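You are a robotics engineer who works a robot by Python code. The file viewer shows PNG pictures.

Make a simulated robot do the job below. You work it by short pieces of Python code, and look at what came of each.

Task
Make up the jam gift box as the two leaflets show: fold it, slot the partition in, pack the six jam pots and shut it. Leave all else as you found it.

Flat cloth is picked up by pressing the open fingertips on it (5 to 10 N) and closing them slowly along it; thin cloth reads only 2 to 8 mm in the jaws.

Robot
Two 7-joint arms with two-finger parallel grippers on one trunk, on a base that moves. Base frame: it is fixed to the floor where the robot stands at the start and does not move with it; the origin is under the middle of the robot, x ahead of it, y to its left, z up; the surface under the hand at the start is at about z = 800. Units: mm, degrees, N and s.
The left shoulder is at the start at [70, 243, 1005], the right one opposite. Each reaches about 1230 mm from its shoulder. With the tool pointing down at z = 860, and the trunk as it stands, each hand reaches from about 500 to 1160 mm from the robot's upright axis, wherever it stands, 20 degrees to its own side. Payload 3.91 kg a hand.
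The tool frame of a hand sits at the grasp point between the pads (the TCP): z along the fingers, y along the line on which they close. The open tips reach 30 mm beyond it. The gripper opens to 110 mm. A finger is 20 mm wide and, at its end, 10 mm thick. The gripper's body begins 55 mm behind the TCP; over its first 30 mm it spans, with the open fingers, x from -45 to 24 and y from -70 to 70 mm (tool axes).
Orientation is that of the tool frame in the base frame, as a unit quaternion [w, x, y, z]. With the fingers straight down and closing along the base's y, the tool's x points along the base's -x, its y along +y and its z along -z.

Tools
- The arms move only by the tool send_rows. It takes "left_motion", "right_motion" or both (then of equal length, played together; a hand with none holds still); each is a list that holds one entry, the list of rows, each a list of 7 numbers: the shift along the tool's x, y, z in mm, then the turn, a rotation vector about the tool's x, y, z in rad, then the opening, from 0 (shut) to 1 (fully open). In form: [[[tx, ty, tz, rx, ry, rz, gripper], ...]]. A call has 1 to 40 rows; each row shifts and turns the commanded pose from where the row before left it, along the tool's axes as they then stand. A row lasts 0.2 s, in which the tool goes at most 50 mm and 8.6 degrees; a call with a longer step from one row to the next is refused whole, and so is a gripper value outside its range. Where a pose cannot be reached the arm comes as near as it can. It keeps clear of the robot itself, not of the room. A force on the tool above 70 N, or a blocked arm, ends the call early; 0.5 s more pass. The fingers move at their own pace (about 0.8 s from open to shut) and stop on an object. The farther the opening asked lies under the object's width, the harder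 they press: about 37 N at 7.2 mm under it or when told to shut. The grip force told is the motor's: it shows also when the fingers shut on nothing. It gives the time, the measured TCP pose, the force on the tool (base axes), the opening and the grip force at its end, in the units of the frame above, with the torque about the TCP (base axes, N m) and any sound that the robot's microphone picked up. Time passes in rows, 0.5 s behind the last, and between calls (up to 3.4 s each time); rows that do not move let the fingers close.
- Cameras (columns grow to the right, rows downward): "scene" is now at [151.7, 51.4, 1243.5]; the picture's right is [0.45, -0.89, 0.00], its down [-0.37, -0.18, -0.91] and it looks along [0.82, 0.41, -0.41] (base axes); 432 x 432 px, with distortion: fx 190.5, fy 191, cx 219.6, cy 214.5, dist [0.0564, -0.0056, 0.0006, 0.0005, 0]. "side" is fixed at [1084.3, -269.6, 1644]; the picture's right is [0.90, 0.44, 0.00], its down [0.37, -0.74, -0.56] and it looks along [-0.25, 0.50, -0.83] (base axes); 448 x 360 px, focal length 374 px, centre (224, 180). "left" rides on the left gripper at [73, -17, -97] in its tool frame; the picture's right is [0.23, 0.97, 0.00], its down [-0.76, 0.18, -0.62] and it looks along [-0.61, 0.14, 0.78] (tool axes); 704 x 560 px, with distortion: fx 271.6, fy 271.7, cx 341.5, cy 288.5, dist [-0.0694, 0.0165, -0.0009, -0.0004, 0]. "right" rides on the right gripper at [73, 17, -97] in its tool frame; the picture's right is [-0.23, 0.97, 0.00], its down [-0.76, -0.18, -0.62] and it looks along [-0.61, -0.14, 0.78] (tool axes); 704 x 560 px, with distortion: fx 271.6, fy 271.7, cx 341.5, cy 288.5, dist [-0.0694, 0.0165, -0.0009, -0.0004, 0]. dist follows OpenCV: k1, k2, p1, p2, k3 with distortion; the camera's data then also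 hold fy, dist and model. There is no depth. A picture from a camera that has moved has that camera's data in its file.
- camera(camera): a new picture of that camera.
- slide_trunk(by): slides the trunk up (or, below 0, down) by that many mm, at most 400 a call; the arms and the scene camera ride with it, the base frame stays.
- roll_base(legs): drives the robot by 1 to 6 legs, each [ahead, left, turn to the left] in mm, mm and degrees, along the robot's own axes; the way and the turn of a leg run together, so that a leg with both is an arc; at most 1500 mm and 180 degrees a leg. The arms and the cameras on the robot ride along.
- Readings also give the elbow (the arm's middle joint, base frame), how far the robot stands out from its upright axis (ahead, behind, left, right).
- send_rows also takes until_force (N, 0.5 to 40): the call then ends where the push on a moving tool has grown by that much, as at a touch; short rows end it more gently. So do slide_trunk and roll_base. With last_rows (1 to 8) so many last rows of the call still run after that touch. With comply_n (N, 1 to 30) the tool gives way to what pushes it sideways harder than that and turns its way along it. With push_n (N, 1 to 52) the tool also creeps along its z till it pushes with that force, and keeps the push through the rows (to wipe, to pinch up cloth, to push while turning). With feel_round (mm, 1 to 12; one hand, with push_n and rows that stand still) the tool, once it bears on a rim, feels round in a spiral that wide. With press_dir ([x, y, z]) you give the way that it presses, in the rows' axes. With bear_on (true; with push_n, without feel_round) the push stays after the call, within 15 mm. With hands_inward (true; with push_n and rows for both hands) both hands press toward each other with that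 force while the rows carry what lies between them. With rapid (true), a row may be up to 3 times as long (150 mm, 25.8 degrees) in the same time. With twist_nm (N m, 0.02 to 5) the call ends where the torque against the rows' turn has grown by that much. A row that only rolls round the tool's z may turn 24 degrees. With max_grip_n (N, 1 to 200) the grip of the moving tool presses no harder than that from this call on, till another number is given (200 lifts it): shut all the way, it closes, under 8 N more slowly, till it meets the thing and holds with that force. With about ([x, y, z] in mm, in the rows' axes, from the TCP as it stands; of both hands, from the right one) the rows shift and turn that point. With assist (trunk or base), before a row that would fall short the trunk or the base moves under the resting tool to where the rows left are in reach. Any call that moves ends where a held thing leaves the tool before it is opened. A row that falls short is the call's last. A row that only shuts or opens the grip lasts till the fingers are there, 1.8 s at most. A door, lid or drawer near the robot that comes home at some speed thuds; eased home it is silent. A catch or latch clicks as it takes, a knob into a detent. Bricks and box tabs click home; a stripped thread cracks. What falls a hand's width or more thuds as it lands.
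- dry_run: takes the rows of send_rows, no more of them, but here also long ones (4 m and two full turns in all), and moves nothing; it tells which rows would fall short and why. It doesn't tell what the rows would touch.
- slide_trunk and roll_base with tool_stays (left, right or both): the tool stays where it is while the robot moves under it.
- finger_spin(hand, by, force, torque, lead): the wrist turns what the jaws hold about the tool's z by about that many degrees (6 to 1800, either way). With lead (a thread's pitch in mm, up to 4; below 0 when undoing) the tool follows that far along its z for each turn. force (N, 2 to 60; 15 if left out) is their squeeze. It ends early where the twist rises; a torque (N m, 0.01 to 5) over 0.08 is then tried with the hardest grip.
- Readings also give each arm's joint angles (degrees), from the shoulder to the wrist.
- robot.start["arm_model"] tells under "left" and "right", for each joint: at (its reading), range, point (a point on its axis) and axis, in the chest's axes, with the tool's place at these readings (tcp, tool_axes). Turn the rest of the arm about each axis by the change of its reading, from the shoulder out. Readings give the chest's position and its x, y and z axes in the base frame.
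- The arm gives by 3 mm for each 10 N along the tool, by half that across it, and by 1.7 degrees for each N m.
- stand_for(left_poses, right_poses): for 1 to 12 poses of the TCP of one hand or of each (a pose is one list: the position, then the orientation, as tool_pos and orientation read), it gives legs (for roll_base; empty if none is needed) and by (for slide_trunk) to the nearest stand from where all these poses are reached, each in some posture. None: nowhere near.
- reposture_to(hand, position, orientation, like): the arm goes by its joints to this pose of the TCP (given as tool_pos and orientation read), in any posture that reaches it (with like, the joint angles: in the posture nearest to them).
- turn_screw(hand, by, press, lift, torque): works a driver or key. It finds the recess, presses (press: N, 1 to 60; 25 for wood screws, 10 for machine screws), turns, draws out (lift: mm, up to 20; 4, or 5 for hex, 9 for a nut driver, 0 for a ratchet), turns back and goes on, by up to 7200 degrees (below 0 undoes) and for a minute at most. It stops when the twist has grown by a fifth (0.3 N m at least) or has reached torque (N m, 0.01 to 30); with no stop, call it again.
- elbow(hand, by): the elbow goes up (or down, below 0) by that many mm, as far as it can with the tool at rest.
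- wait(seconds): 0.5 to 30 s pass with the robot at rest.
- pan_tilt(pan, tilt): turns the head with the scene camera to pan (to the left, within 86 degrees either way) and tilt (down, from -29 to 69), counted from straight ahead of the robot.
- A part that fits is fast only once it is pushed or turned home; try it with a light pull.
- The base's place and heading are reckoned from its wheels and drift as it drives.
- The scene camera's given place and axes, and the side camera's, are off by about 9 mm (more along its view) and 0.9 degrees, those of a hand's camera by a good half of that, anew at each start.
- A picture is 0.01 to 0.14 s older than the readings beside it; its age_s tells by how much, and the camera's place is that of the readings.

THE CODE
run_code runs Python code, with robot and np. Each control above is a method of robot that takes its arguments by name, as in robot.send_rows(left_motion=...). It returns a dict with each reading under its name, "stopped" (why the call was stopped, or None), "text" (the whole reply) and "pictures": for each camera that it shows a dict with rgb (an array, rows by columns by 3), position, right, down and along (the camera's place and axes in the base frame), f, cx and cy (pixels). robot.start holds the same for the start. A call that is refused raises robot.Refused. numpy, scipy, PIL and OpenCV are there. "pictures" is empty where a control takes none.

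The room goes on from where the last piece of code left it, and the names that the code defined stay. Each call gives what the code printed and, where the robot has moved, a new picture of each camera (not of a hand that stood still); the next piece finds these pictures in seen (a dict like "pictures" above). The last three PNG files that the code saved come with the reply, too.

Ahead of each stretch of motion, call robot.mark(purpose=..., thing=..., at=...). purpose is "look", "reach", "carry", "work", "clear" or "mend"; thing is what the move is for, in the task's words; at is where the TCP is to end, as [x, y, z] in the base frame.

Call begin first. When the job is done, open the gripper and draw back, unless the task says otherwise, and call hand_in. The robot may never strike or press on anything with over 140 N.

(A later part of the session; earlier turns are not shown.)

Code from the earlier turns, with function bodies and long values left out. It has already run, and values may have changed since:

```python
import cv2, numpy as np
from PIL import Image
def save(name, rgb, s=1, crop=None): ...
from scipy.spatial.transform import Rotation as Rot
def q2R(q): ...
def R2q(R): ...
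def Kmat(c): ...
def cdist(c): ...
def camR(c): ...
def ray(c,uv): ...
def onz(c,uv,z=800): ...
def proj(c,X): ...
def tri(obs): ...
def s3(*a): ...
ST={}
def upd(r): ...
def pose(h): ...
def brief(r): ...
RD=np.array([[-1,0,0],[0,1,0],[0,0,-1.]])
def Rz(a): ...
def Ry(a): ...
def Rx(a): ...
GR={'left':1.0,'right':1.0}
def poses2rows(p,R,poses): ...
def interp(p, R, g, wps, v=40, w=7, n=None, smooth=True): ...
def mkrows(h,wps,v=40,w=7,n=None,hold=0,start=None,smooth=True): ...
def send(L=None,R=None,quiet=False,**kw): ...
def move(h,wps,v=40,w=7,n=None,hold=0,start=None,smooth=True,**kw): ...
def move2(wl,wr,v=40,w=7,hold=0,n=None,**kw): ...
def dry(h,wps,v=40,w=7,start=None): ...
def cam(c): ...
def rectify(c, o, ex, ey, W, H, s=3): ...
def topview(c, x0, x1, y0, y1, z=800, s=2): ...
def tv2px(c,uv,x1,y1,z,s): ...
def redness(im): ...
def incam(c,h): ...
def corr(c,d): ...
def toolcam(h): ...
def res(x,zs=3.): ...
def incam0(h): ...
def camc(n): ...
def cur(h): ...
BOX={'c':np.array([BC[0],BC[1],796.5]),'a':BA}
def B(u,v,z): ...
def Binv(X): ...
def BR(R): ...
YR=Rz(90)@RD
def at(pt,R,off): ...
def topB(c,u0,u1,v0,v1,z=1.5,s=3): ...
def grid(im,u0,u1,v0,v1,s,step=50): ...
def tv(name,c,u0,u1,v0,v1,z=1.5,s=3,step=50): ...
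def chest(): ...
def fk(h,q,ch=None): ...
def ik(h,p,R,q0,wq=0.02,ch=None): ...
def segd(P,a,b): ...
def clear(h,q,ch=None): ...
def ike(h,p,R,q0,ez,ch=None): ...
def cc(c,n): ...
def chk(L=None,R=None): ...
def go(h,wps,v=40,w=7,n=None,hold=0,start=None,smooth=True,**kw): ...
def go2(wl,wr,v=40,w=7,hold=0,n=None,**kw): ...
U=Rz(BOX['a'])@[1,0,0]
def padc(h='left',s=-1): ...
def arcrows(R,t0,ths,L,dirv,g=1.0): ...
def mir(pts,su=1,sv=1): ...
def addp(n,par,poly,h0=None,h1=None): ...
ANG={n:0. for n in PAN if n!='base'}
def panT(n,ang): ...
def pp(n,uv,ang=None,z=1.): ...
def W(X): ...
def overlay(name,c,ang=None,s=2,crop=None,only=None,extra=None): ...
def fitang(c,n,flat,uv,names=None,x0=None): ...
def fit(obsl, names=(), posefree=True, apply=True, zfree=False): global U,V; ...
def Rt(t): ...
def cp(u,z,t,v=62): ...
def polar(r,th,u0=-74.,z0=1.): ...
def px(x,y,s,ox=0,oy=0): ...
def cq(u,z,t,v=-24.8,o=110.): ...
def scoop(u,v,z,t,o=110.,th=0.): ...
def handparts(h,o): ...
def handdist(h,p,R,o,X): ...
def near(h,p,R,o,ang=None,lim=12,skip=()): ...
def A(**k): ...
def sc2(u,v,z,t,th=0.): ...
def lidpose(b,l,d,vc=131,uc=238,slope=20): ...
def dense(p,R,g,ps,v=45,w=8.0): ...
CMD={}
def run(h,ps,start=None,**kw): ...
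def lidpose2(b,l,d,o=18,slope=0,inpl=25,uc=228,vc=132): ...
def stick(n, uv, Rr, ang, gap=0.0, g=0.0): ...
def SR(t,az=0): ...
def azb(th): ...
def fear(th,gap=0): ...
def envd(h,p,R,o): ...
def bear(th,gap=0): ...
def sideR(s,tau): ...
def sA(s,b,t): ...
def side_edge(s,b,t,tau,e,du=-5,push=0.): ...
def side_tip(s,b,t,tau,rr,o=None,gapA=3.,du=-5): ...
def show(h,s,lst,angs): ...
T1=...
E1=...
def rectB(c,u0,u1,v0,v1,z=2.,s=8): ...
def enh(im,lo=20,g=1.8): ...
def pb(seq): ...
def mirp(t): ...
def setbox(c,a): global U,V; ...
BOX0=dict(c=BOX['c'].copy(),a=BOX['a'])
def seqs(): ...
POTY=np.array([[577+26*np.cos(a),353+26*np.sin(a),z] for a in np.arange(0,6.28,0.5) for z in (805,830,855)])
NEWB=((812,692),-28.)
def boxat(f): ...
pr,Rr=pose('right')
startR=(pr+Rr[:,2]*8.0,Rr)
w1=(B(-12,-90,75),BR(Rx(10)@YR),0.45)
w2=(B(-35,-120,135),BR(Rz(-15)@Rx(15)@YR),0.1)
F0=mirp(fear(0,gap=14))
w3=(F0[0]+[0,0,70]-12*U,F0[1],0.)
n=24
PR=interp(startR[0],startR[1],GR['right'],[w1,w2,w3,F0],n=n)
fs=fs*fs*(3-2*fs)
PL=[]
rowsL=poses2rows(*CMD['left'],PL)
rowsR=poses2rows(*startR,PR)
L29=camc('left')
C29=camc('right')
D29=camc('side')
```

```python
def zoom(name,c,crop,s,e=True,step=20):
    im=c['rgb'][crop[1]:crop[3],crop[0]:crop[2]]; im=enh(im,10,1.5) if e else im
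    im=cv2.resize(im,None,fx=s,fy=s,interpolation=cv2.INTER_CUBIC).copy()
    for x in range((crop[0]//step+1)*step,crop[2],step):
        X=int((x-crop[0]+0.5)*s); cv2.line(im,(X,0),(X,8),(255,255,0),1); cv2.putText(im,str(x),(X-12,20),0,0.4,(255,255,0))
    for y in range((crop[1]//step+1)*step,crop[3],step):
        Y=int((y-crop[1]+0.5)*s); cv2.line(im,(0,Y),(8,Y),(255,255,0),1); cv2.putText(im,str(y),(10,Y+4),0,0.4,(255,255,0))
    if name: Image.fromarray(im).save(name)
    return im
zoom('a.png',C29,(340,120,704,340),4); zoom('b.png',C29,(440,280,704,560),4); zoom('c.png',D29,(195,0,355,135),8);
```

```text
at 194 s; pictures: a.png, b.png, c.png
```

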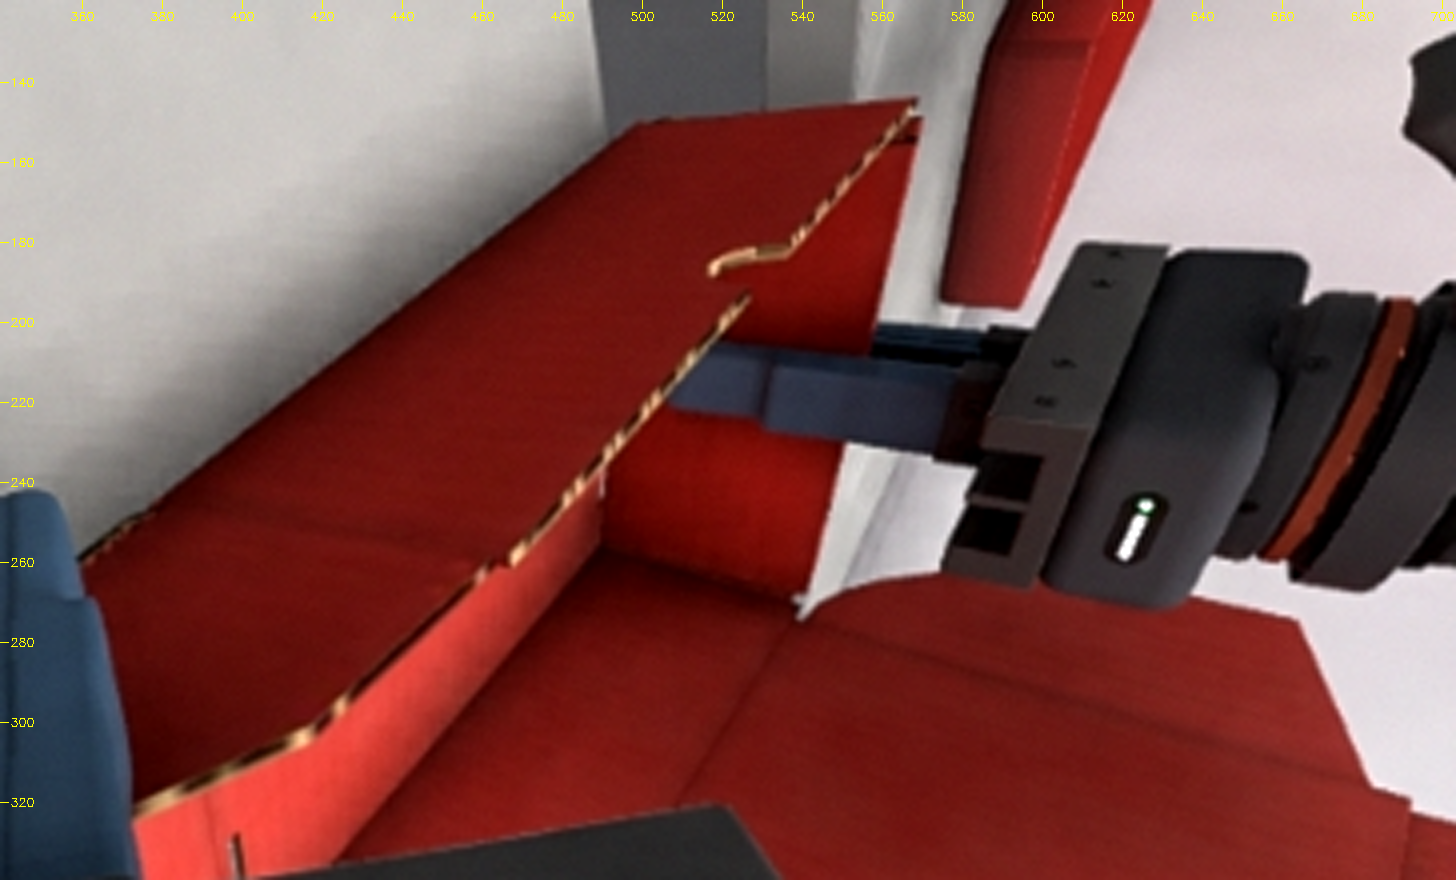

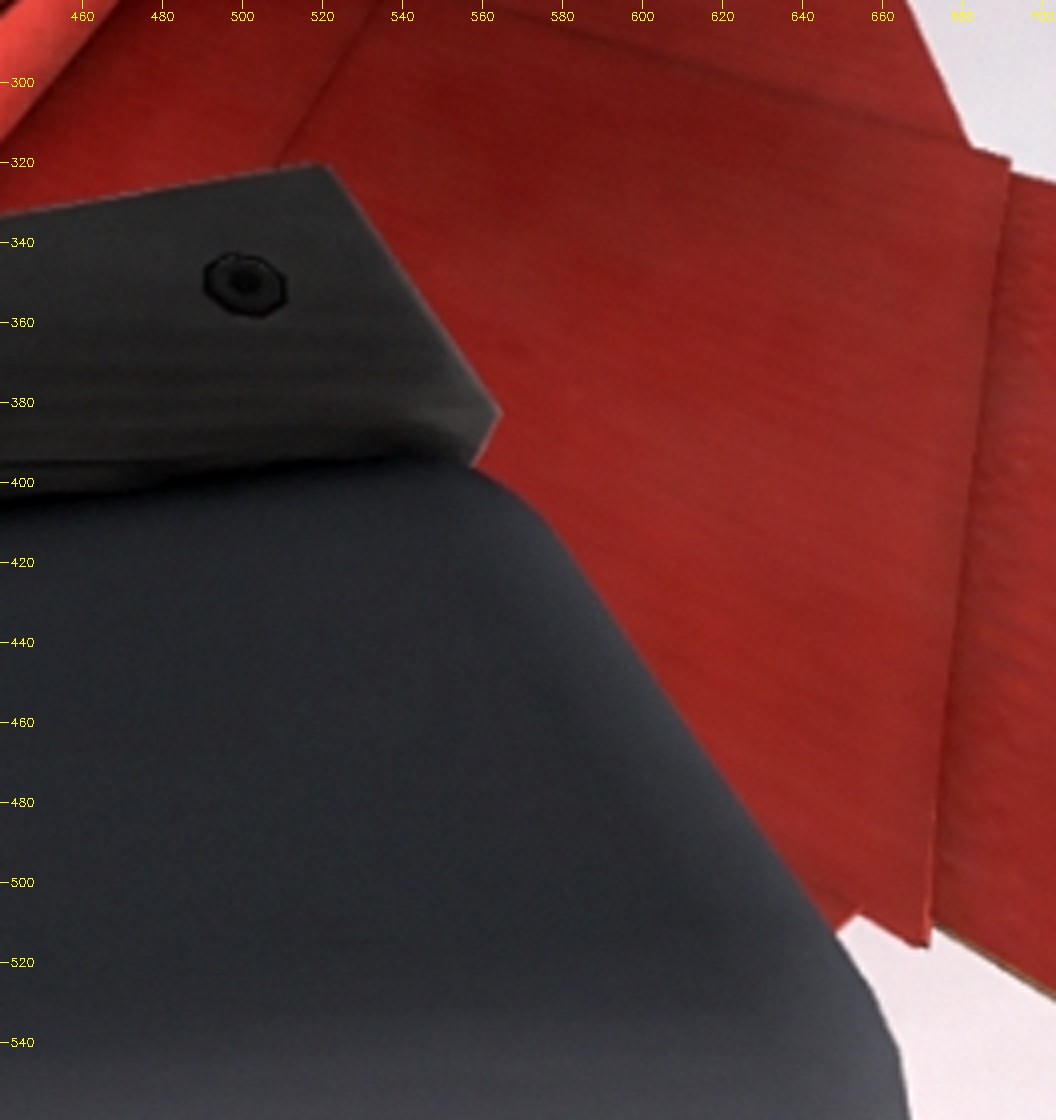

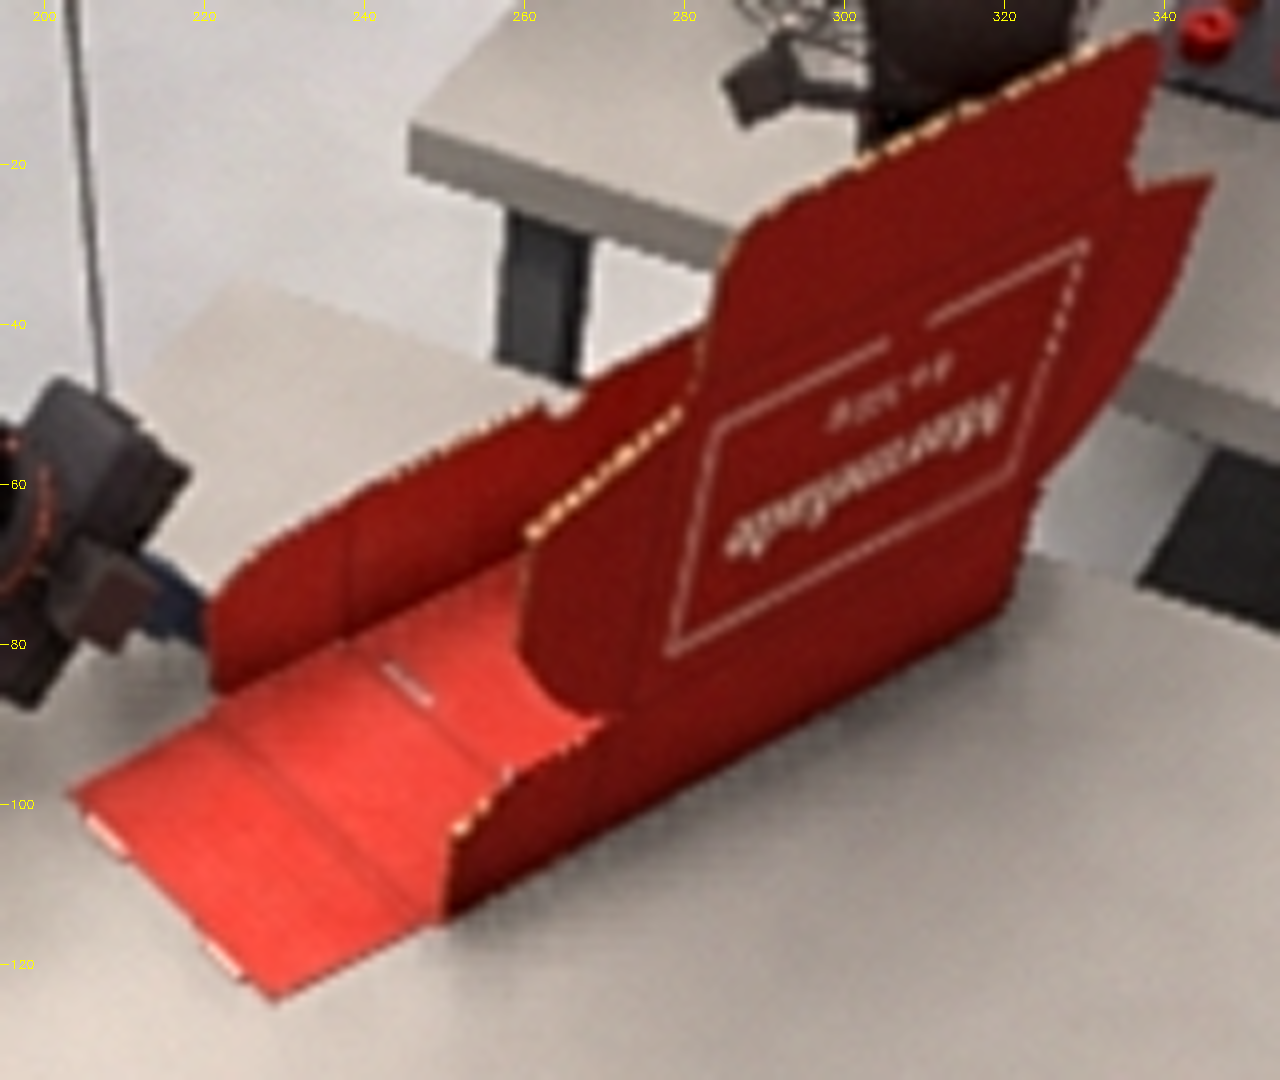

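```python
obs=[(C29,'front',(-142,113),(568,145)),(C29,'front',(-132,0),(517.5,187)),(C29,'front',(-142,-113),(467,260.5)),(C29,'feR',(-137.5,-159),(415.5,304)),
(C29,'lid',(290,104),(691.5,319)),(C29,'lid',(290,-104),(671.5,516)),(C29,'back',(145,104),(539.5,274)),(C29,'front',(-74,113),(499,150.5)),(C29,'base',(24,-108.6),(398.3,328)),
(L29,'front',(-142,113),(419.5,63.5)),(L29,'base',(-54,106.5),(354.5,131.5)),(L29,'base',(-23.5,106.5),(340,191.5))]
fit(obs,['front','back','lid'],zfree=False,apply=False)
fit(obs,['front','back','lid'],zfree=True,apply=False)
print(BOX)
```

```text
shift [ 0.33  2.8   0.31 -0.  ] {'front': 84.9, 'back': 85.2, 'lid': -0.0} res [0.6 1.1 2.6 6.2 1.5 3.2 0.4 0.4 2.5 0.1 3.3 3. ]
shift [ 0.64  2.88  0.36 -0.76] {'front': 84.8, 'back': 85.3, 'lid': 0.5} res [1.  0.2 1.5 5.1 1.  4.7 1.  1.  2.1 0.1 3.1 2.7]
{'c': array([812., 692., 801.]), 'a': np.float64(-28.0)}
at 194 s; pictures: none, as the robot has not moved
```

```python
fit(obs,['front','back','lid'])
def earR(f,th,gap=0): return mirp(f(th,gap))
ths=[0,6,14,24,36,48,60,72,84,96,108,120,130,137]
PF=[earR(fear,0,5)]+[earR(fear,t) for t in ths]+[earR(fear,137)]+[earR(fear,t) for t in (128,114,100)]+[earR(fear,90,4)]
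a1=A(feR=92)
B0=earR(bear,0,14); print(Binv(B0[0]), Binv(PF[-1][0]))
pe=Binv(PF[-1][0]); Rb0=B0[1]
wps=[(B(pe[0]+5,-175,pe[2]+4),PF[-1][1],0),(B(20,-222,46),Rb0,0),(B(Binv(B0[0])[0]-8,-226,44),Rb0,0),(B(Binv(B0[0])[0]+2,-210,41),Rb0,0),B0]
PT_=interp(PF[-1][0],PF[-1][1],0,wps,v=36,w=6)
for (p,R,g),t in zip(PF,[0]+ths+[137,128,114,100,92]): print(t,np.round(Binv(p)),near('right',p,R,0,A(feR=t),lim=6),round(min(handdist('right',p,R,0,POTY).values())))
q=ST['right_joint angles']
for p,R,g in PT_:
    q,e=ike('right',p,R,q,1150); print(np.round(Binv(p)),near('right',p,R,0,a1,lim=12),round(min(handdist('right',p,R,0,POTY).values())),clear('right',q),np.round(q))
for t in (0,30,60,90,120,137):
    p,R,g=earR(bear,t); q,e=ike('right',p,R,q,1150); print(t,np.round(Binv(p)),near('right',p,R,0,A(feR=92,beR=t),lim=10),round(min(handdist('right',p,R,0,POTY).values())),clear('right',q),np.round(q))
```

```text
shift [ 0.33  2.8   0.31 -0.  ] {'front': 84.9, 'back': 85.2, 'lid': -0.0} res [0.6 1.1 2.6 6.2 1.5 3.2 0.4 0.4 2.5 0.1 3.3 3. ]
[ 101.51 -186.32   38.2 ] [ -30.56 -145.49   41.6 ]
0 [ -93. -184.   40.] [('feR', 'tip+', 4.2), ('feR', 'tip-', 5.1), ('feR', 'fin+', 2.6), ('feR', 'fin-', 5.8)] 70
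0 [ -88. -184.   41.] [('feR', 'tip+', -0.6), ('feR', 'tip-', 0.1), ('feR', 'fin+', -2.0), ('feR', 'fin-', 4.5)] 70
6 [ -82. -186.   39.] [('feR', 'tip+', 1.1), ('feR', 'tip-', 2.4), ('feR', 'fin+', -0.6)] 68
14 [ -75. -186.   39.] [('feR', 'tip+', 0.7), ('feR', 'tip-', 3.2), ('feR', 'fin+', 1.7)] 68
24 [ -67. -184.   39.] [('feR', 'tip+', 0.6), ('feR', 'tip-', 3.8), ('feR', 'fin+', 4.6)] 69
36 [ -57. -180.   40.] [('feR', 'tip+', 0.9), ('feR', 'tip-', 4.7)] 74
48 [ -49. -173.   40.] [('feR', 'tip+', 0.8), ('feR', 'tip-', 5.5)] 79
60 [ -42. -165.   41.] [('feR', 'tip+', 0.6), ('feR', 'tip-', 5.8)] 86
72 [ -37. -156.   41.] [('feR', 'tip+', 0.3)] 92
84 [ -34. -147.   42.] [('feR', 'tip+', 0.1)] 100
96 [ -25. -135.   42.] [('feR', 'tip+', -0.4)] 110
108 [ -17. -124.   42.] [('feR', 'tip+', -0.0)] 120
120 [ -19. -114.   41.] [('feR', 'tip+', -0.2), ('feR', 'tip-', 5.7)] 127
130 [ -23. -107.   41.] [('feR', 'tip+', -0.1), ('feR', 'tip-', 5.2)] 132
137 [ -27. -102.   41.] [('feR', 'tip+', 0.1), ('feR', 'tip-', 4.9)] 135
137 [ -27. -102.   41.] [('feR', 'tip+', 0.1), ('feR', 'tip-', 4.9)] 135
128 [ -23. -108.   41.] [('feR', 'tip+', -0.1), ('feR', 'tip-', 5.3)] 131
114 [ -18. -119.   41.] [('feR', 'tip+', -0.1), ('feR', 'tip-', 5.9)] 124
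100 [ -21. -132.   42.] [('feR', 'tip+', -0.4)] 113
92 [ -31. -145.   42.] [('feR', 'tip+', 5.2)] 101
[ -29. -157.   43.] [] 93 {'upper': 357, 'fore': 123, 'hand': 136} [ 58.  51. -94. 112.  91. -34.  44.]
[ -20. -180.   46.] [] 72 {'upper': 376, 'fore': 112, 'hand': 111} [ 56.  53. -91. 112.  95. -35.  40.]
[   3. -205.   46.] [] 49 {'upper': 394, 'fore': 85, 'hand': 73} [ 54.  55. -89. 109. 104. -32.  32.]
[  30. -223.   46.] [] 44 {'upper': 399, 'fore': 56, 'hand': 41} [ 53.  56. -87. 106. 112. -31.  24.]
[  65. -224.   45.] [('beR', 'tip+', 11.7)] 69 {'upper': 382, 'fore': 31, 'hand': 22} [ 55.  54. -87. 102. 116. -33.  21.]
[  96. -222.   43.] [] 90 {'upper': 363, 'fore': 11, 'hand': 16} [ 57.  52. -88.  97. 120. -35.  18.]
[ 103. -198.   40.] [] 106 {'upper': 343, 'fore': 18, 'hand': 40} [ 58.  50. -90.  96. 120. -33.  19.]
[ 102. -186.   38.] [] 109 {'upper': 335, 'fore': 24, 'hand': 52} [ 59.  49. -91.  96. 119. -32.  20.]
0 [  88. -186.   39.] [('beR', 'tip+', -0.4), ('beR', 'tip-', 0.6), ('beR', 'fin+', -0.7), ('beR', 'fin-', 7.3)] 100 {'upper': 343, 'fore': 33, 'hand': 53} [ 59.  50. -91.  98. 118. -31.  22.]
30 [  58. -185.   38.] [('beR', 'tip+', 1.5), ('beR', 'tip-', 3.7), ('beR', 'fin+', 6.0)] 69 {'upper': 364, 'fore': 70, 'hand': 73} [ 57.  52. -92. 105. 101. -22.  42.]
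60 [  35. -168.   39.] [('beR', 'tip+', 1.6), ('beR', 'tip-', 4.7)] 65 {'upper': 366, 'fore': 111, 'hand': 116} [ 57.  52. -95. 110.  63. -16.  84.]
90 [  24. -144.   40.] [('beR', 'tip+', 1.6), ('beR', 'tip-', 5.2)] 82 {'upper': 349, 'fore': 138, 'hand': 159} [ 59.  50. -99. 113.  27. -19. 126.]
120 [  17. -113.   40.] [('beR', 'tip+', 0.9), ('beR', 'tip-', 5.3)] 105 {'upper': 323, 'fore': 146, 'hand': 188} [  61.   47. -102.  113.   20.  -21.  134.]
137 [ 21. -99.  39.] [('feR', 'fin-', 8.4), ('beR', 'tip+', 0.9), ('beR', 'tip-', 5.1)] 117 {'upper': 309, 'fore': 144, 'hand': 198} [  62.   46. -103.  112.   19.  -22.  136.]
at 194 s; pictures: none, as the robot has not moved
```

```python
def tipR(u,v,z,tau,az=0):
    R=BR(Rz(-az)@Rx(tau)@RD); return (B(u,v,z)-30*R[:,2],R,0.)
B0=earR(bear,0,9); tb=Binv(B0[0]+30*B0[1][:,2]); print(tb)
wps=[tipR(-24,-155,24,42,-6),tipR(22,-194,28,36),tipR(88,-200,28,36),tipR(tb[0]+1,-186,24,42),B0]
PT_=interp(PF[-1][0],PF[-1][1],0,wps,v=30,w=6)
q=ST['right_joint angles']; ok=True
for p,R,g in PT_:
    q,e=ike('right',p,R,q,1135); nr=near('right',p,R,0,a1,lim=12); c_=clear('right',q); print(np.round(Binv(p)),nr,round(min(handdist('right',p,R,0,POTY).values())),c_,np.round(q))
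    ok&=min(c_.values())>18 and all(x[2]>4 for x in nr)
print(ok)
if ok:
    d=dense(*CMD['right'],0,PF+PT_); rowsR=poses2rows(*CMD['right'],d); n=len(d); print(n)
    pl0=CMD['left'][0]; PL=[(pl0-[0,0,6.5*min(1,(k+1)/2)],CMD['left'][1],0.) for k in range(n)]; rowsL=poses2rows(*CMD['left'],PL)
    chk(rowsL,rowsR)
    robot.mark(purpose='work',thing='front right corner ear of the gift box',at=d[-1][0].round().tolist())
    r=send(rowsL,rowsR); CMD['left']=PL[-1][:2]; CMD['right']=d[-1][:2]
    ANG['feR']=92; C30=camc('right'); D30=camc('side'); overlay('b.png',C30,s=1.5); overlay('c.png',D30,s=4,crop=(150,0,350,180))
```

```text
[  96.52 -162.36   20.56]
[ -28. -155.   43.] [] 97 {'upper': 355, 'fore': 125, 'hand': 139} [ 55.  51. -90. 112.  88. -37.  46.]
[ -21. -176.   46.] [] 84 {'upper': 369, 'fore': 121, 'hand': 124} [ 53.  53. -87. 112.  87. -40.  47.]
[   1. -194.   49.] [] 81 {'upper': 374, 'fore': 109, 'hand': 107} [ 52.  53. -84. 111.  84. -43.  50.]
[  24. -212.   52.] [] 80 {'upper': 377, 'fore': 96, 'hand': 90} [ 52.  53. -81. 110.  82. -46.  53.]
[  53. -214.   52.] [] 92 {'upper': 366, 'fore': 74, 'hand': 73} [ 53.  52. -81. 107.  85. -47.  50.]
[  82. -217.   52.] [('beR', 'tip+', 8.4)] 110 {'upper': 354, 'fore': 53, 'hand': 58} [ 54.  51. -81. 103.  88. -48.  47.]
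[  95. -209.   48.] [('beR', 'tip+', 8.7), ('beR', 'tip-', 11.2)] 116 {'upper': 346, 'fore': 39, 'hand': 52} [ 55.  50. -82. 100.  95. -44.  41.]
[  97. -198.   43.] [('beR', 'tip+', 9.6), ('beR', 'tip-', 10.7), ('beR', 'fin+', 11.7)] 114 {'upper': 343, 'fore': 33, 'hand': 50} [ 55.  50. -84.  98. 103. -39.  33.]
[  97. -190.   40.] [('beR', 'tip+', 8.8), ('beR', 'tip-', 9.9), ('beR', 'fin+', 7.6)] 110 {'upper': 340, 'fore': 29, 'hand': 51} [ 56.  49. -86.  97. 111. -35.  26.]
[  97. -186.   39.] [('beR', 'tip+', 8.5), ('beR', 'tip-', 9.6), ('beR', 'fin+', 7.1), ('beR', 'fin-', 10.9)] 106 {'upper': 338, 'fore': 27, 'hand': 52} [ 56.  49. -87.  97. 116. -34.  22.]
True
30
t=200.1 stopped=None
 left p=[861.0, 794.6, 853.7] z=[0.009, -0.004, -1.0] y=[0.468, 0.884, 0.0] F=[-0.9, 1.0, 8.9] M=[-0.08, -0.2, 0.03] open=8.8 gf=36.8 J=[67.5, 46.2, -96.9, 111.6, 65.3, -74.5, 64.4] el=[830.8, 1279.3, 1191.6]
 right p=[810.3, 481.4, 835.6] z=[0.37, 0.708, -0.601] y=[0.284, 0.53, 0.799] F=[0.5, 0.5, -0.4] M=[0.01, -0.01, 0.02] open=0.0 gf=28.9 J=[48.4, 49.1, -76.8, 97.5, 108.9, -38.3, 25.4] el=[293.3, 166.2, 1105.6]
 # left joints allow a turn about the tool's z of: [240.0, -110.0]
 # right joints allow a turn about the tool's z of: [180.0, -200.0]
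 # stops so far: 1, the hardest at 118 N
at 200 s; pictures: scene, right, side, b.png, c.png
```

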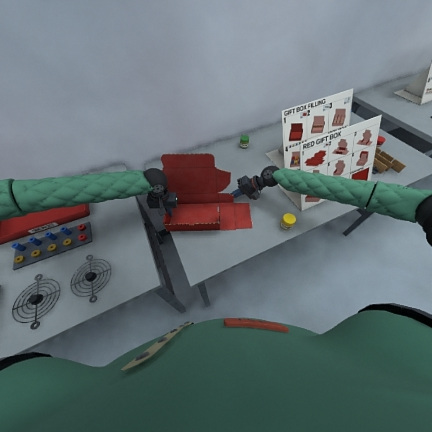

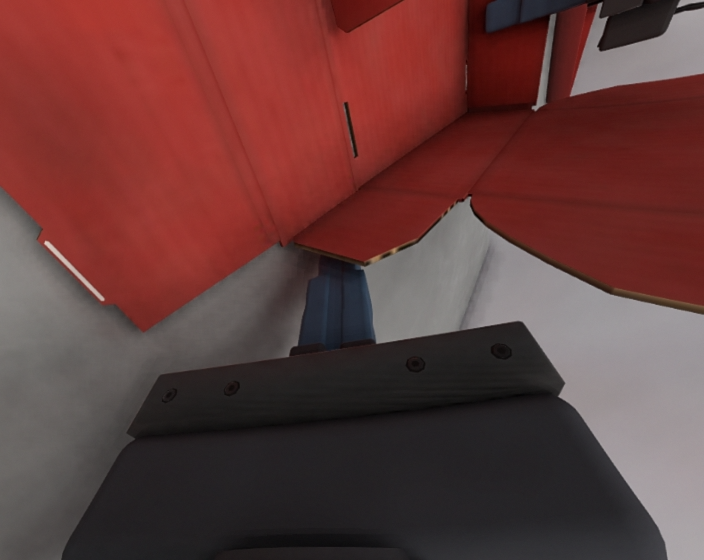

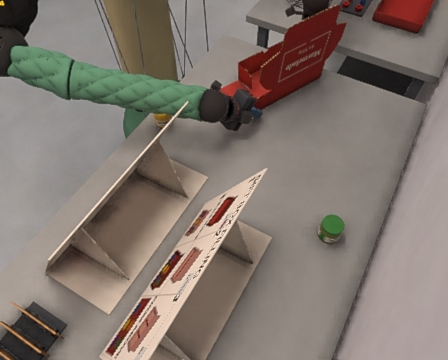

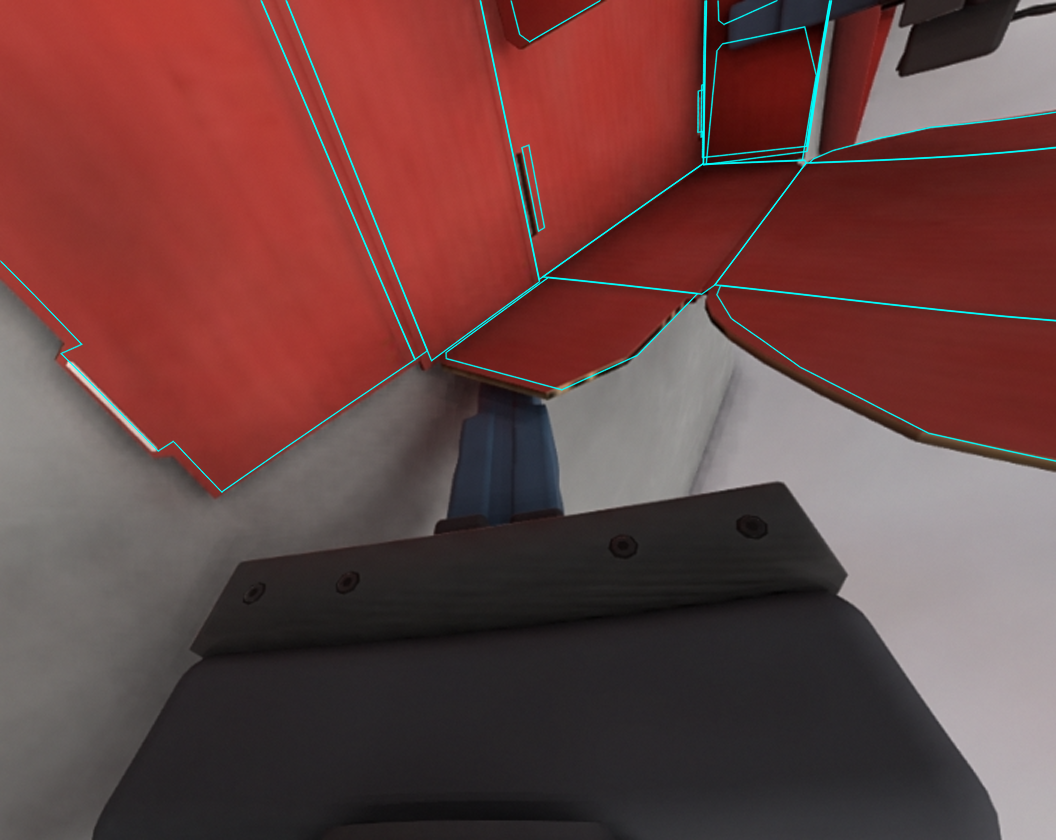

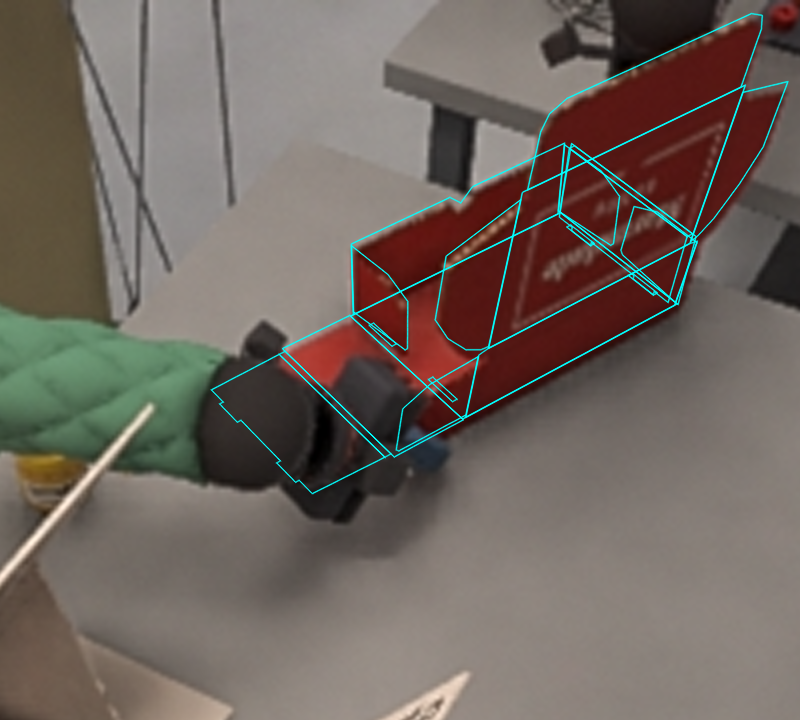

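```python
ths=[0,6,14,24,35,46,57,68,80,92,104,116,128,137]
up=np.array([0,0,3.])
PB=[earR(bear,t) for t in ths]+[earR(bear,137)]+[earR(bear,t) for t in (128,114,100)]+[earR(bear,90,4)]
PB=[(p+up,R,g) for p,R,g in PB]
a2=A(feR=90,beR=92); LIFT=24.
DU=5
BOX['c'][2]=801+LIFT; H0=side_edge(-1,0,0,15,11,du=DU,push=-10); H0=(H0[0]+[0,0,18],H0[1],0.); BOX['c'][2]=801.
wps=[tipR(24,-165,34,46,-16),tipR(12,-225,50,28,-4),H0]
PT_=interp(PB[-1][0],PB[-1][1],0,wps,v=30,w=6)
nb=len(PB); nt=len(PT_); lifts=np.r_[np.zeros(nb),np.clip((np.arange(1,nt+1)-3)/(nt-4),0,1)*LIFT]
q=ST['right_joint angles']
for (p,R,g),t,lf in zip(PB+PT_,ths+[137,128,114,100]+[92]*(nt+1),lifts):
    BOX['c'][2]=801+lf; q,e=ike('right',p,R,q,1105); print(t,np.round(Binv(p)),near('right',p,R,0,A(feR=90,beR=t),lim=6),round(min(handdist('right',p,R,0,POTY).values())),clear('right',q)['fore'],np.round(q[4:]))
BOX['c'][2]=801.
rowsR=poses2rows(*CMD['right'],PB+PT_); print(np.abs(np.array(rowsR)).max(0), np.degrees(np.linalg.norm(np.array(rowsR)[:,3:6],axis=1)).max())
```

```text
0 [  88. -186.   42.] [('beR', 'tip+', -0.5), ('beR', 'tip-', 0.3), ('beR', 'fin+', 1.1)] 102 36 [108. -38.  27.]
6 [  82. -188.   42.] [('beR', 'tip+', 0.8), ('beR', 'tip-', 1.9), ('beR', 'fin+', 1.2)] 93 42 [106. -36.  29.]
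14 [  74. -188.   41.] [('beR', 'tip+', 1.0), ('beR', 'tip-', 2.4), ('beR', 'fin+', 2.2)] 84 51 [103. -33.  34.]
24 [  64. -186.   41.] [('beR', 'tip+', 1.1), ('beR', 'tip-', 3.2), ('beR', 'fin+', 4.6)] 75 64 [ 98. -30.  40.]
35 [  54. -183.   41.] [('beR', 'tip+', 1.1), ('beR', 'tip-', 3.7)] 68 80 [ 90. -27.  49.]
46 [  45. -177.   42.] [('beR', 'tip+', 1.2), ('beR', 'tip-', 4.0)] 65 95 [ 81. -25.  60.]
57 [  37. -170.   42.] [('beR', 'tip+', 1.3), ('beR', 'tip-', 4.3)] 66 110 [ 70. -23.  72.]
68 [  31. -162.   43.] [('beR', 'tip+', 1.3), ('beR', 'tip-', 4.5)] 70 124 [ 58. -22.  86.]
80 [  26. -152.   43.] [('beR', 'tip+', 1.2), ('beR', 'tip-', 4.7)] 77 137 [ 44. -23. 102.]
92 [  24. -142.   43.] [('beR', 'tip+', 1.1), ('beR', 'tip-', 5.0)] 85 143 [ 38. -24. 110.]
104 [  24. -132.   43.] [('beR', 'tip+', 0.1), ('beR', 'tip-', 5.2)] 93 144 [ 36. -24. 112.]
116 [  19. -118.   43.] [('beR', 'tip+', -0.2), ('beR', 'tip-', 5.2)] 103 149 [ 33. -24. 116.]
128 [  16. -105.   42.] [('beR', 'tip+', 0.5), ('beR', 'tip-', 5.2)] 113 151 [ 30. -25. 119.]
137 [ 21. -99.  42.] [('beR', 'tip+', 0.4), ('beR', 'tip-', 5.0)] 118 149 [ 30. -25. 120.]
137 [ 21. -99.  42.] [('beR', 'tip+', 0.4), ('beR', 'tip-', 5.0)] 118 149 [ 30. -25. 120.]
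128 [  16. -105.   42.] [('beR', 'tip+', 0.5), ('beR', 'tip-', 5.2)] 113 151 [ 30. -25. 119.]
114 [  21. -121.   43.] [('beR', 'tip+', 0.0), ('beR', 'tip-', 5.3)] 101 148 [ 33. -24. 115.]
100 [  24. -135.   43.] [('beR', 'tip+', 0.7), ('beR', 'tip-', 5.1)] 90 144 [ 37. -24. 111.]
92 [  24. -148.   43.] [('beR', 'tip+', 5.5)] 81 142 [ 39. -23. 108.]
92 [  24. -150.   44.] [] 80 138 [ 45. -23. 101.]
92 [  25. -154.   45.] [] 79 130 [ 57. -24.  87.]
92 [  26. -159.   46.] [] 81 118 [ 72. -27.  70.]
92 [  27. -164.   46.] [] 84 106 [ 82. -31.  56.]
92 [  27. -169.   45.] [] 89 95 [ 90. -35.  45.]
92 [  28. -175.   45.] [] 90 84 [ 95. -40.  37.]
92 [  29. -180.   44.] [] 94 74 [ 99. -46.  30.]
92 [  30. -185.   44.] [] 103 65 [102. -51.  25.]
92 [  26. -198.   47.] [] 97 74 [ 95. -53.  32.]
92 [  21. -213.   51.] [] 90 86 [ 87. -56.  40.]
92 [  17. -228.   54.] [] 84 99 [ 81. -59.  47.]
92 [  12. -243.   55.] [] 74 110 [ 75. -63.  53.]
92 [   9. -262.   45.] [] 60 114 [ 71. -67.  57.]
92 [   6. -277.   37.] [] 51 116 [ 67. -70.  59.]
92 [   5. -284.   34.] [] 47 117 [ 66. -72.  60.]
[10.56 20.64 13.09  0.1   0.08  0.07  0.  ] 5.890766717510567
at 200 s; pictures: none, as the robot has not moved
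```

```python
wps=[tipR(26,-160,34,48,18),tipR(14,-222,50,30,6),H0]
PT_=interp(PB[-1][0],PB[-1][1],0,wps,v=26,w=6)
nt=len(PT_); lifts=np.r_[np.zeros(nb),np.clip((np.arange(1,nt+1)-3)/(nt-4),0,1)*LIFT]
ok=True
for (p,R,g),lf in list(zip(PB+PT_,lifts))[nb:]:
    BOX['c'][2]=801+lf; nr=near('right',p,R,0,a2,lim=8); dp=round(min(handdist('right',p,R,0,POTY).values())); print(np.round(Binv(p)),nr,dp); ok&=dp>25 and all(x[2]>3 for x in nr)
BOX['c'][2]=801.
pl0=CMD['left'][0]; zl=lambda lf: pl0+[0,0,lf+4.5*min(1,lf/5)]
PL=[(zl(lf),CMD['left'][1],0.) for lf in lifts]
rowsR=poses2rows(*CMD['right'],PB+PT_); rowsL=poses2rows(*CMD['left'],PL); print(len(rowsR),ok)
if ok:
    chk(rowsL,rowsR)
    robot.mark(purpose='work',thing='back right corner ear of the gift box',at=H0[0].round().tolist())
    r=send(rowsL,rowsR); CMD['left']=PL[-1][:2]; CMD['right']=PT_[-1][:2]; BOX['c'][2]=801+LIFT
    ANG['feR']=90; ANG['beR']=92; C31=camc('right'); D31=camc('side'); overlay('b.png',C31,s=1.5); overlay('c.png',D31,s=4,crop=(150,0,350,180))
```

```text
[  23. -155.   45.] [] 80
[  21. -170.   50.] [] 81
[  18. -188.   57.] [] 82
[  17. -203.   59.] [] 83
[  15. -218.   60.] [] 80
[  13. -233.   62.] [] 77
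[  11. -249.   55.] [] 67
[   8. -265.   45.] [] 56
[   6. -278.   36.] [] 50
[   5. -284.   34.] [] 47
29 True
t=206.3 stopped=None
 left p=[860.3, 794.9, 875.5] z=[0.001, -0.002, -1.0] y=[0.468, 0.884, -0.001] F=[-0.2, -0.3, -1.5] M=[0.09, 0.01, -0.01] open=8.8 gf=36.8 J=[68.7, 46.9, -95.8, 113.2, 67.1, -76.2, 64.5] el=[835.5, 1280.7, 1203.6]
 right p=[682.6, 438.5, 854.9] z=[0.124, 0.235, -0.964] y=[0.451, 0.852, 0.265] F=[0.7, -0.4, -0.6] M=[0.01, 0.02, -0.01] open=0.0 gf=28.9 J=[64.1, 57.6, -94.8, 115.7, 71.2, -58.3, 65.4] el=[268.0, 119.0, 1206.8]
 # left joints allow a turn about the tool's z of: [240.0, -110.0]
 # right joints allow a turn about the tool's z of: [110.0, -240.0]
 # stops so far: 1, the hardest at 118 N
at 206 s; pictures: scene, right, left, side, b.png, c.png
```

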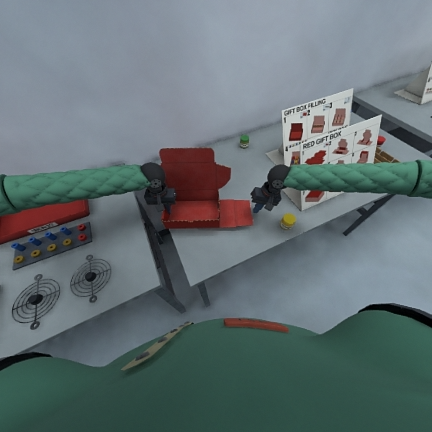

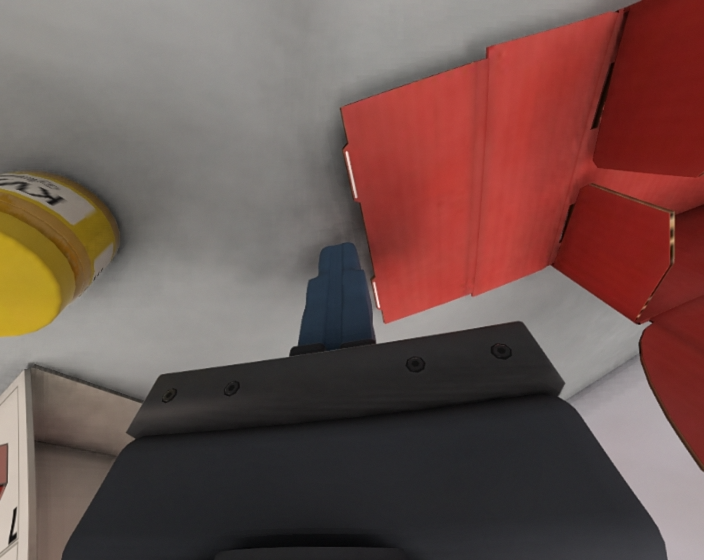

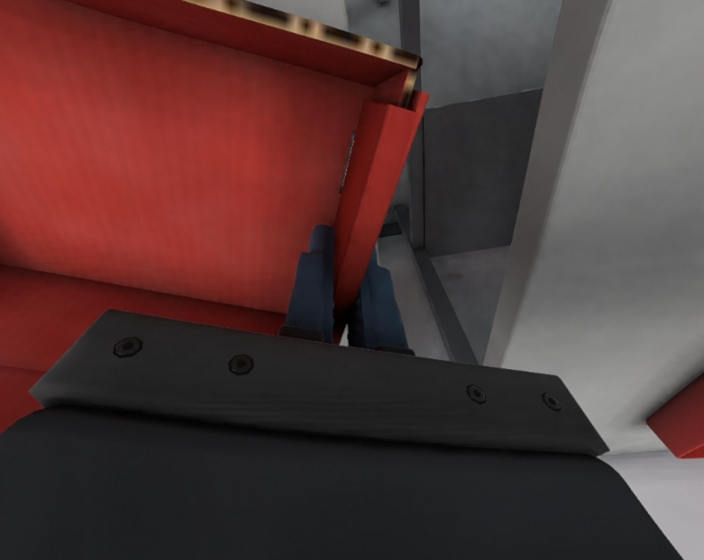

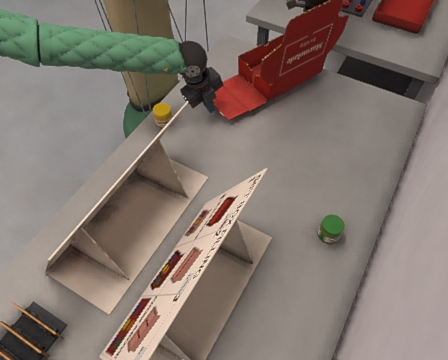

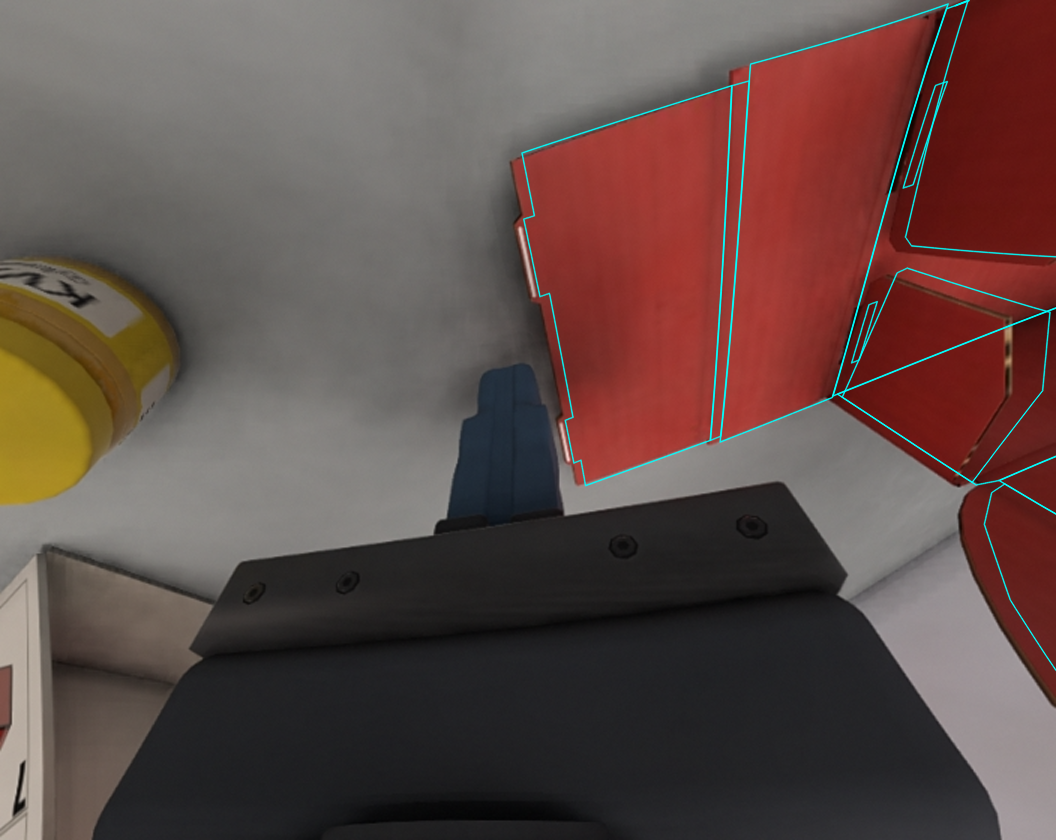

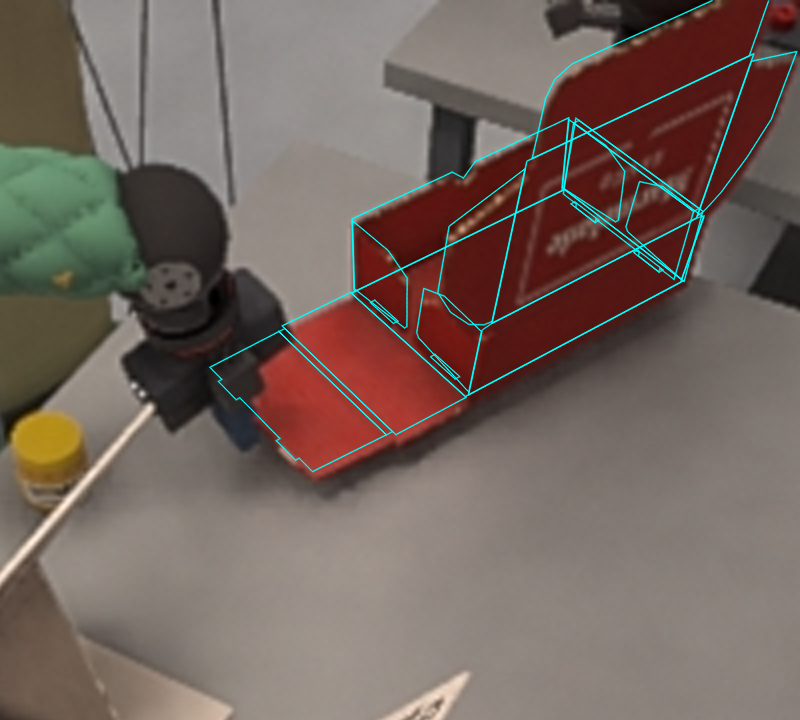

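```python
zoom('a.png',C31,(460,0,704,340),4)
obs=[(C31,'inR',(-69,-259),(340.5,107)),(C31,'inR',(69,-259),(384,323.5)),(C31,'outR',(-75,-185),(486,47.5)),(C31,'outR',(75,-185),(472,295.5)),(C31,'base',(74,-116),(553,265)),
(C31,'beR',(80,-183),(594,184)),(C31,'beR',(126.5,-183),(673,212)),(C31,'beR',(138.5,-159),(672,262)),(C31,'beR',(141.5,-113),(639,323)),(C31,'feR',(-80,-183),(600,167)),(C31,'feR',(-77,-180),(594,160))]
fit(obs,['feR','beR','outR','back'],zfree=True,apply=False); print(ANG['back'])
```

```text
shift [-0.13 -3.75 -0.08 -2.63] {'feR': 90.9, 'beR': 87.3, 'outR': -0.3, 'back': 86.1} res [1.5 0.5 2.9 1.2 4.  7.9 1.  2.7 2.1 1.4 1.1]
85.24882012188297
at 206 s; pictures: a.png
```

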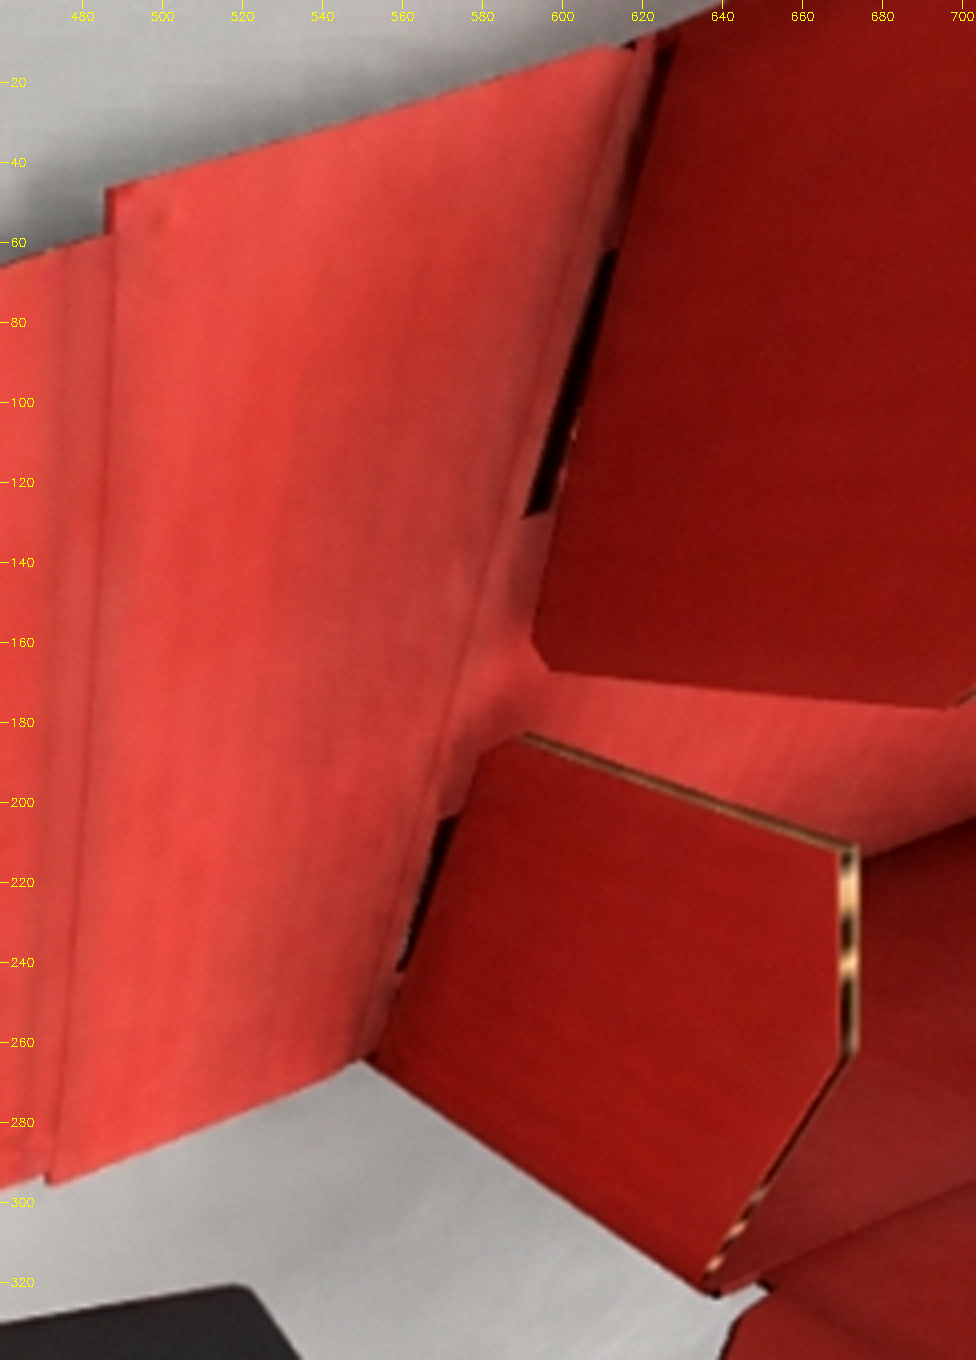

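```python
BOX['c'][:2]+=[-0.13,-3.75]; ANG.update(feR=91,beR=87.3,back=85.6); Z0=801+LIFT-2.6
PRs=[];LZ=[]
lf_list=[1,1,1,1,0.9,0.7,0.45,0.2,0.0]
BOX['c'][2]=Z0; h=side_edge(-1,0,0,15,11,du=DU,push=-8); PRs.append((h[0]+[0,0,8],h[1],0.)); LZ.append(1)
angs=[sA(-1,0,0)]
for (b,t,tau,e,pu),lf in zip(E1,lf_list):
    BOX['c'][2]=801+(Z0-801)*lf; PRs.append(side_edge(-1,b,t,tau,e,du=DU,push=pu)); LZ.append(lf); angs.append(sA(-1,b,t))
BOX['c'][2]=801.
for x in T1[:7]:
    PRs.append(side_tip(-1,*x,du=DU)); LZ.append(0); angs.append(sA(-1,x[0],x[1]))
q=ST['right_joint angles']
for (p,R,g),a,lf in zip(PRs,angs,LZ):
    BOX['c'][2]=801+(Z0-801)*lf; q,e=ike('right',p,R,q,1200)
    print(np.round(Binv(p)),round((p+30*R[:,2])[2]-801),near('right',p,R,0,a,lim=5),round(min(handdist('right',p,R,0,POTY).values())),clear('right',q),np.round(q[4:]))
BOX['c'][2]=801.
rowsR=poses2rows(*CMD['right'],PRs); print(np.round(np.linalg.norm(np.array(rowsR)[:,:3],axis=1)),np.round(np.degrees(np.linalg.norm(np.array(rowsR)[:,3:6],axis=1))))
```

```text
[   5. -282.   24.] 16 [] 38 {'upper': 399, 'fore': 110, 'hand': 96} [ 71. -58.  65.]
[   5. -280.   16.] 8 [] 34 {'upper': 395, 'fore': 108, 'hand': 96} [ 71. -57.  65.]
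[   5. -272.   16.] 8 [('inR', 'tip+', -1.2)] 40 {'upper': 389, 'fore': 110, 'hand': 102} [ 71. -57.  66.]
[   5. -272.   21.] 14 [('inR', 'tip+', -2.0)] 39 {'upper': 397, 'fore': 108, 'hand': 96} [ 73. -55.  64.]
[   5. -272.   28.] 21 [('inR', 'tip+', -1.8)] 37 {'upper': 410, 'fore': 102, 'hand': 85} [ 76. -51.  61.]
[   5. -271.   37.] 30 [('inR', 'tip+', -1.5)] 35 {'upper': 424, 'fore': 94, 'hand': 73} [ 81. -46.  56.]
[   5. -268.   46.] 37 [('inR', 'tip+', -0.8)] 34 {'upper': 433, 'fore': 86, 'hand': 63} [ 88. -41.  50.]
[   5. -262.   59.] 46 [('inR', 'tip+', -0.1)] 36 {'upper': 440, 'fore': 78, 'hand': 55} [ 97. -35.  41.]
[   5. -252.   70.] 53 [('inR', 'tip+', 0.7)] 41 {'upper': 438, 'fore': 77, 'hand': 54} [102. -33.  36.]
[   5. -240.   81.] 60 [('inR', 'tip+', -0.8)] 54 {'upper': 430, 'fore': 87, 'hand': 65} [ 99. -33.  41.]
[   5. -234.   88.] 65 [('inR', 'tip+', 0.9)] 70 {'upper': 422, 'fore': 101, 'hand': 81} [ 91. -38.  50.]
[   5. -222.  103.] 78 [('inR', 'tip+', 1.0)] 94 {'upper': 407, 'fore': 120, 'hand': 104} [ 83. -45.  59.]
[   5. -206.  117.] 91 [('inR', 'tip+', 0.8)] 118 {'upper': 389, 'fore': 134, 'hand': 126} [ 79. -50.  64.]
[   5. -187.  129.] 102 [('inR', 'tip+', 0.5)] 143 {'upper': 369, 'fore': 146, 'hand': 149} [ 77. -54.  69.]
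[   5. -167.  137.] 110 [('inR', 'tip+', -0.0)] 166 {'upper': 349, 'fore': 153, 'hand': 171} [ 76. -57.  72.]
[   5. -146.  142.] 114 [('inR', 'tip+', -0.4)] 187 {'upper': 330, 'fore': 156, 'hand': 190} [ 75. -59.  75.]
[   5. -129.  142.] 115 [('inR', 'tip+', 0.2)] 201 {'upper': 316, 'fore': 157, 'hand': 204} [ 74. -59.  76.]
[13.  8.  8.  5.  6.  7.  6. 10. 11. 14.  9. 19. 21. 22. 22. 22. 17.] [0. 0. 0. 3. 5. 6. 6. 7. 4. 1. 5. 6. 4. 3. 2. 1. 0.]
at 206 s; pictures: none, as the robot has not moved
```

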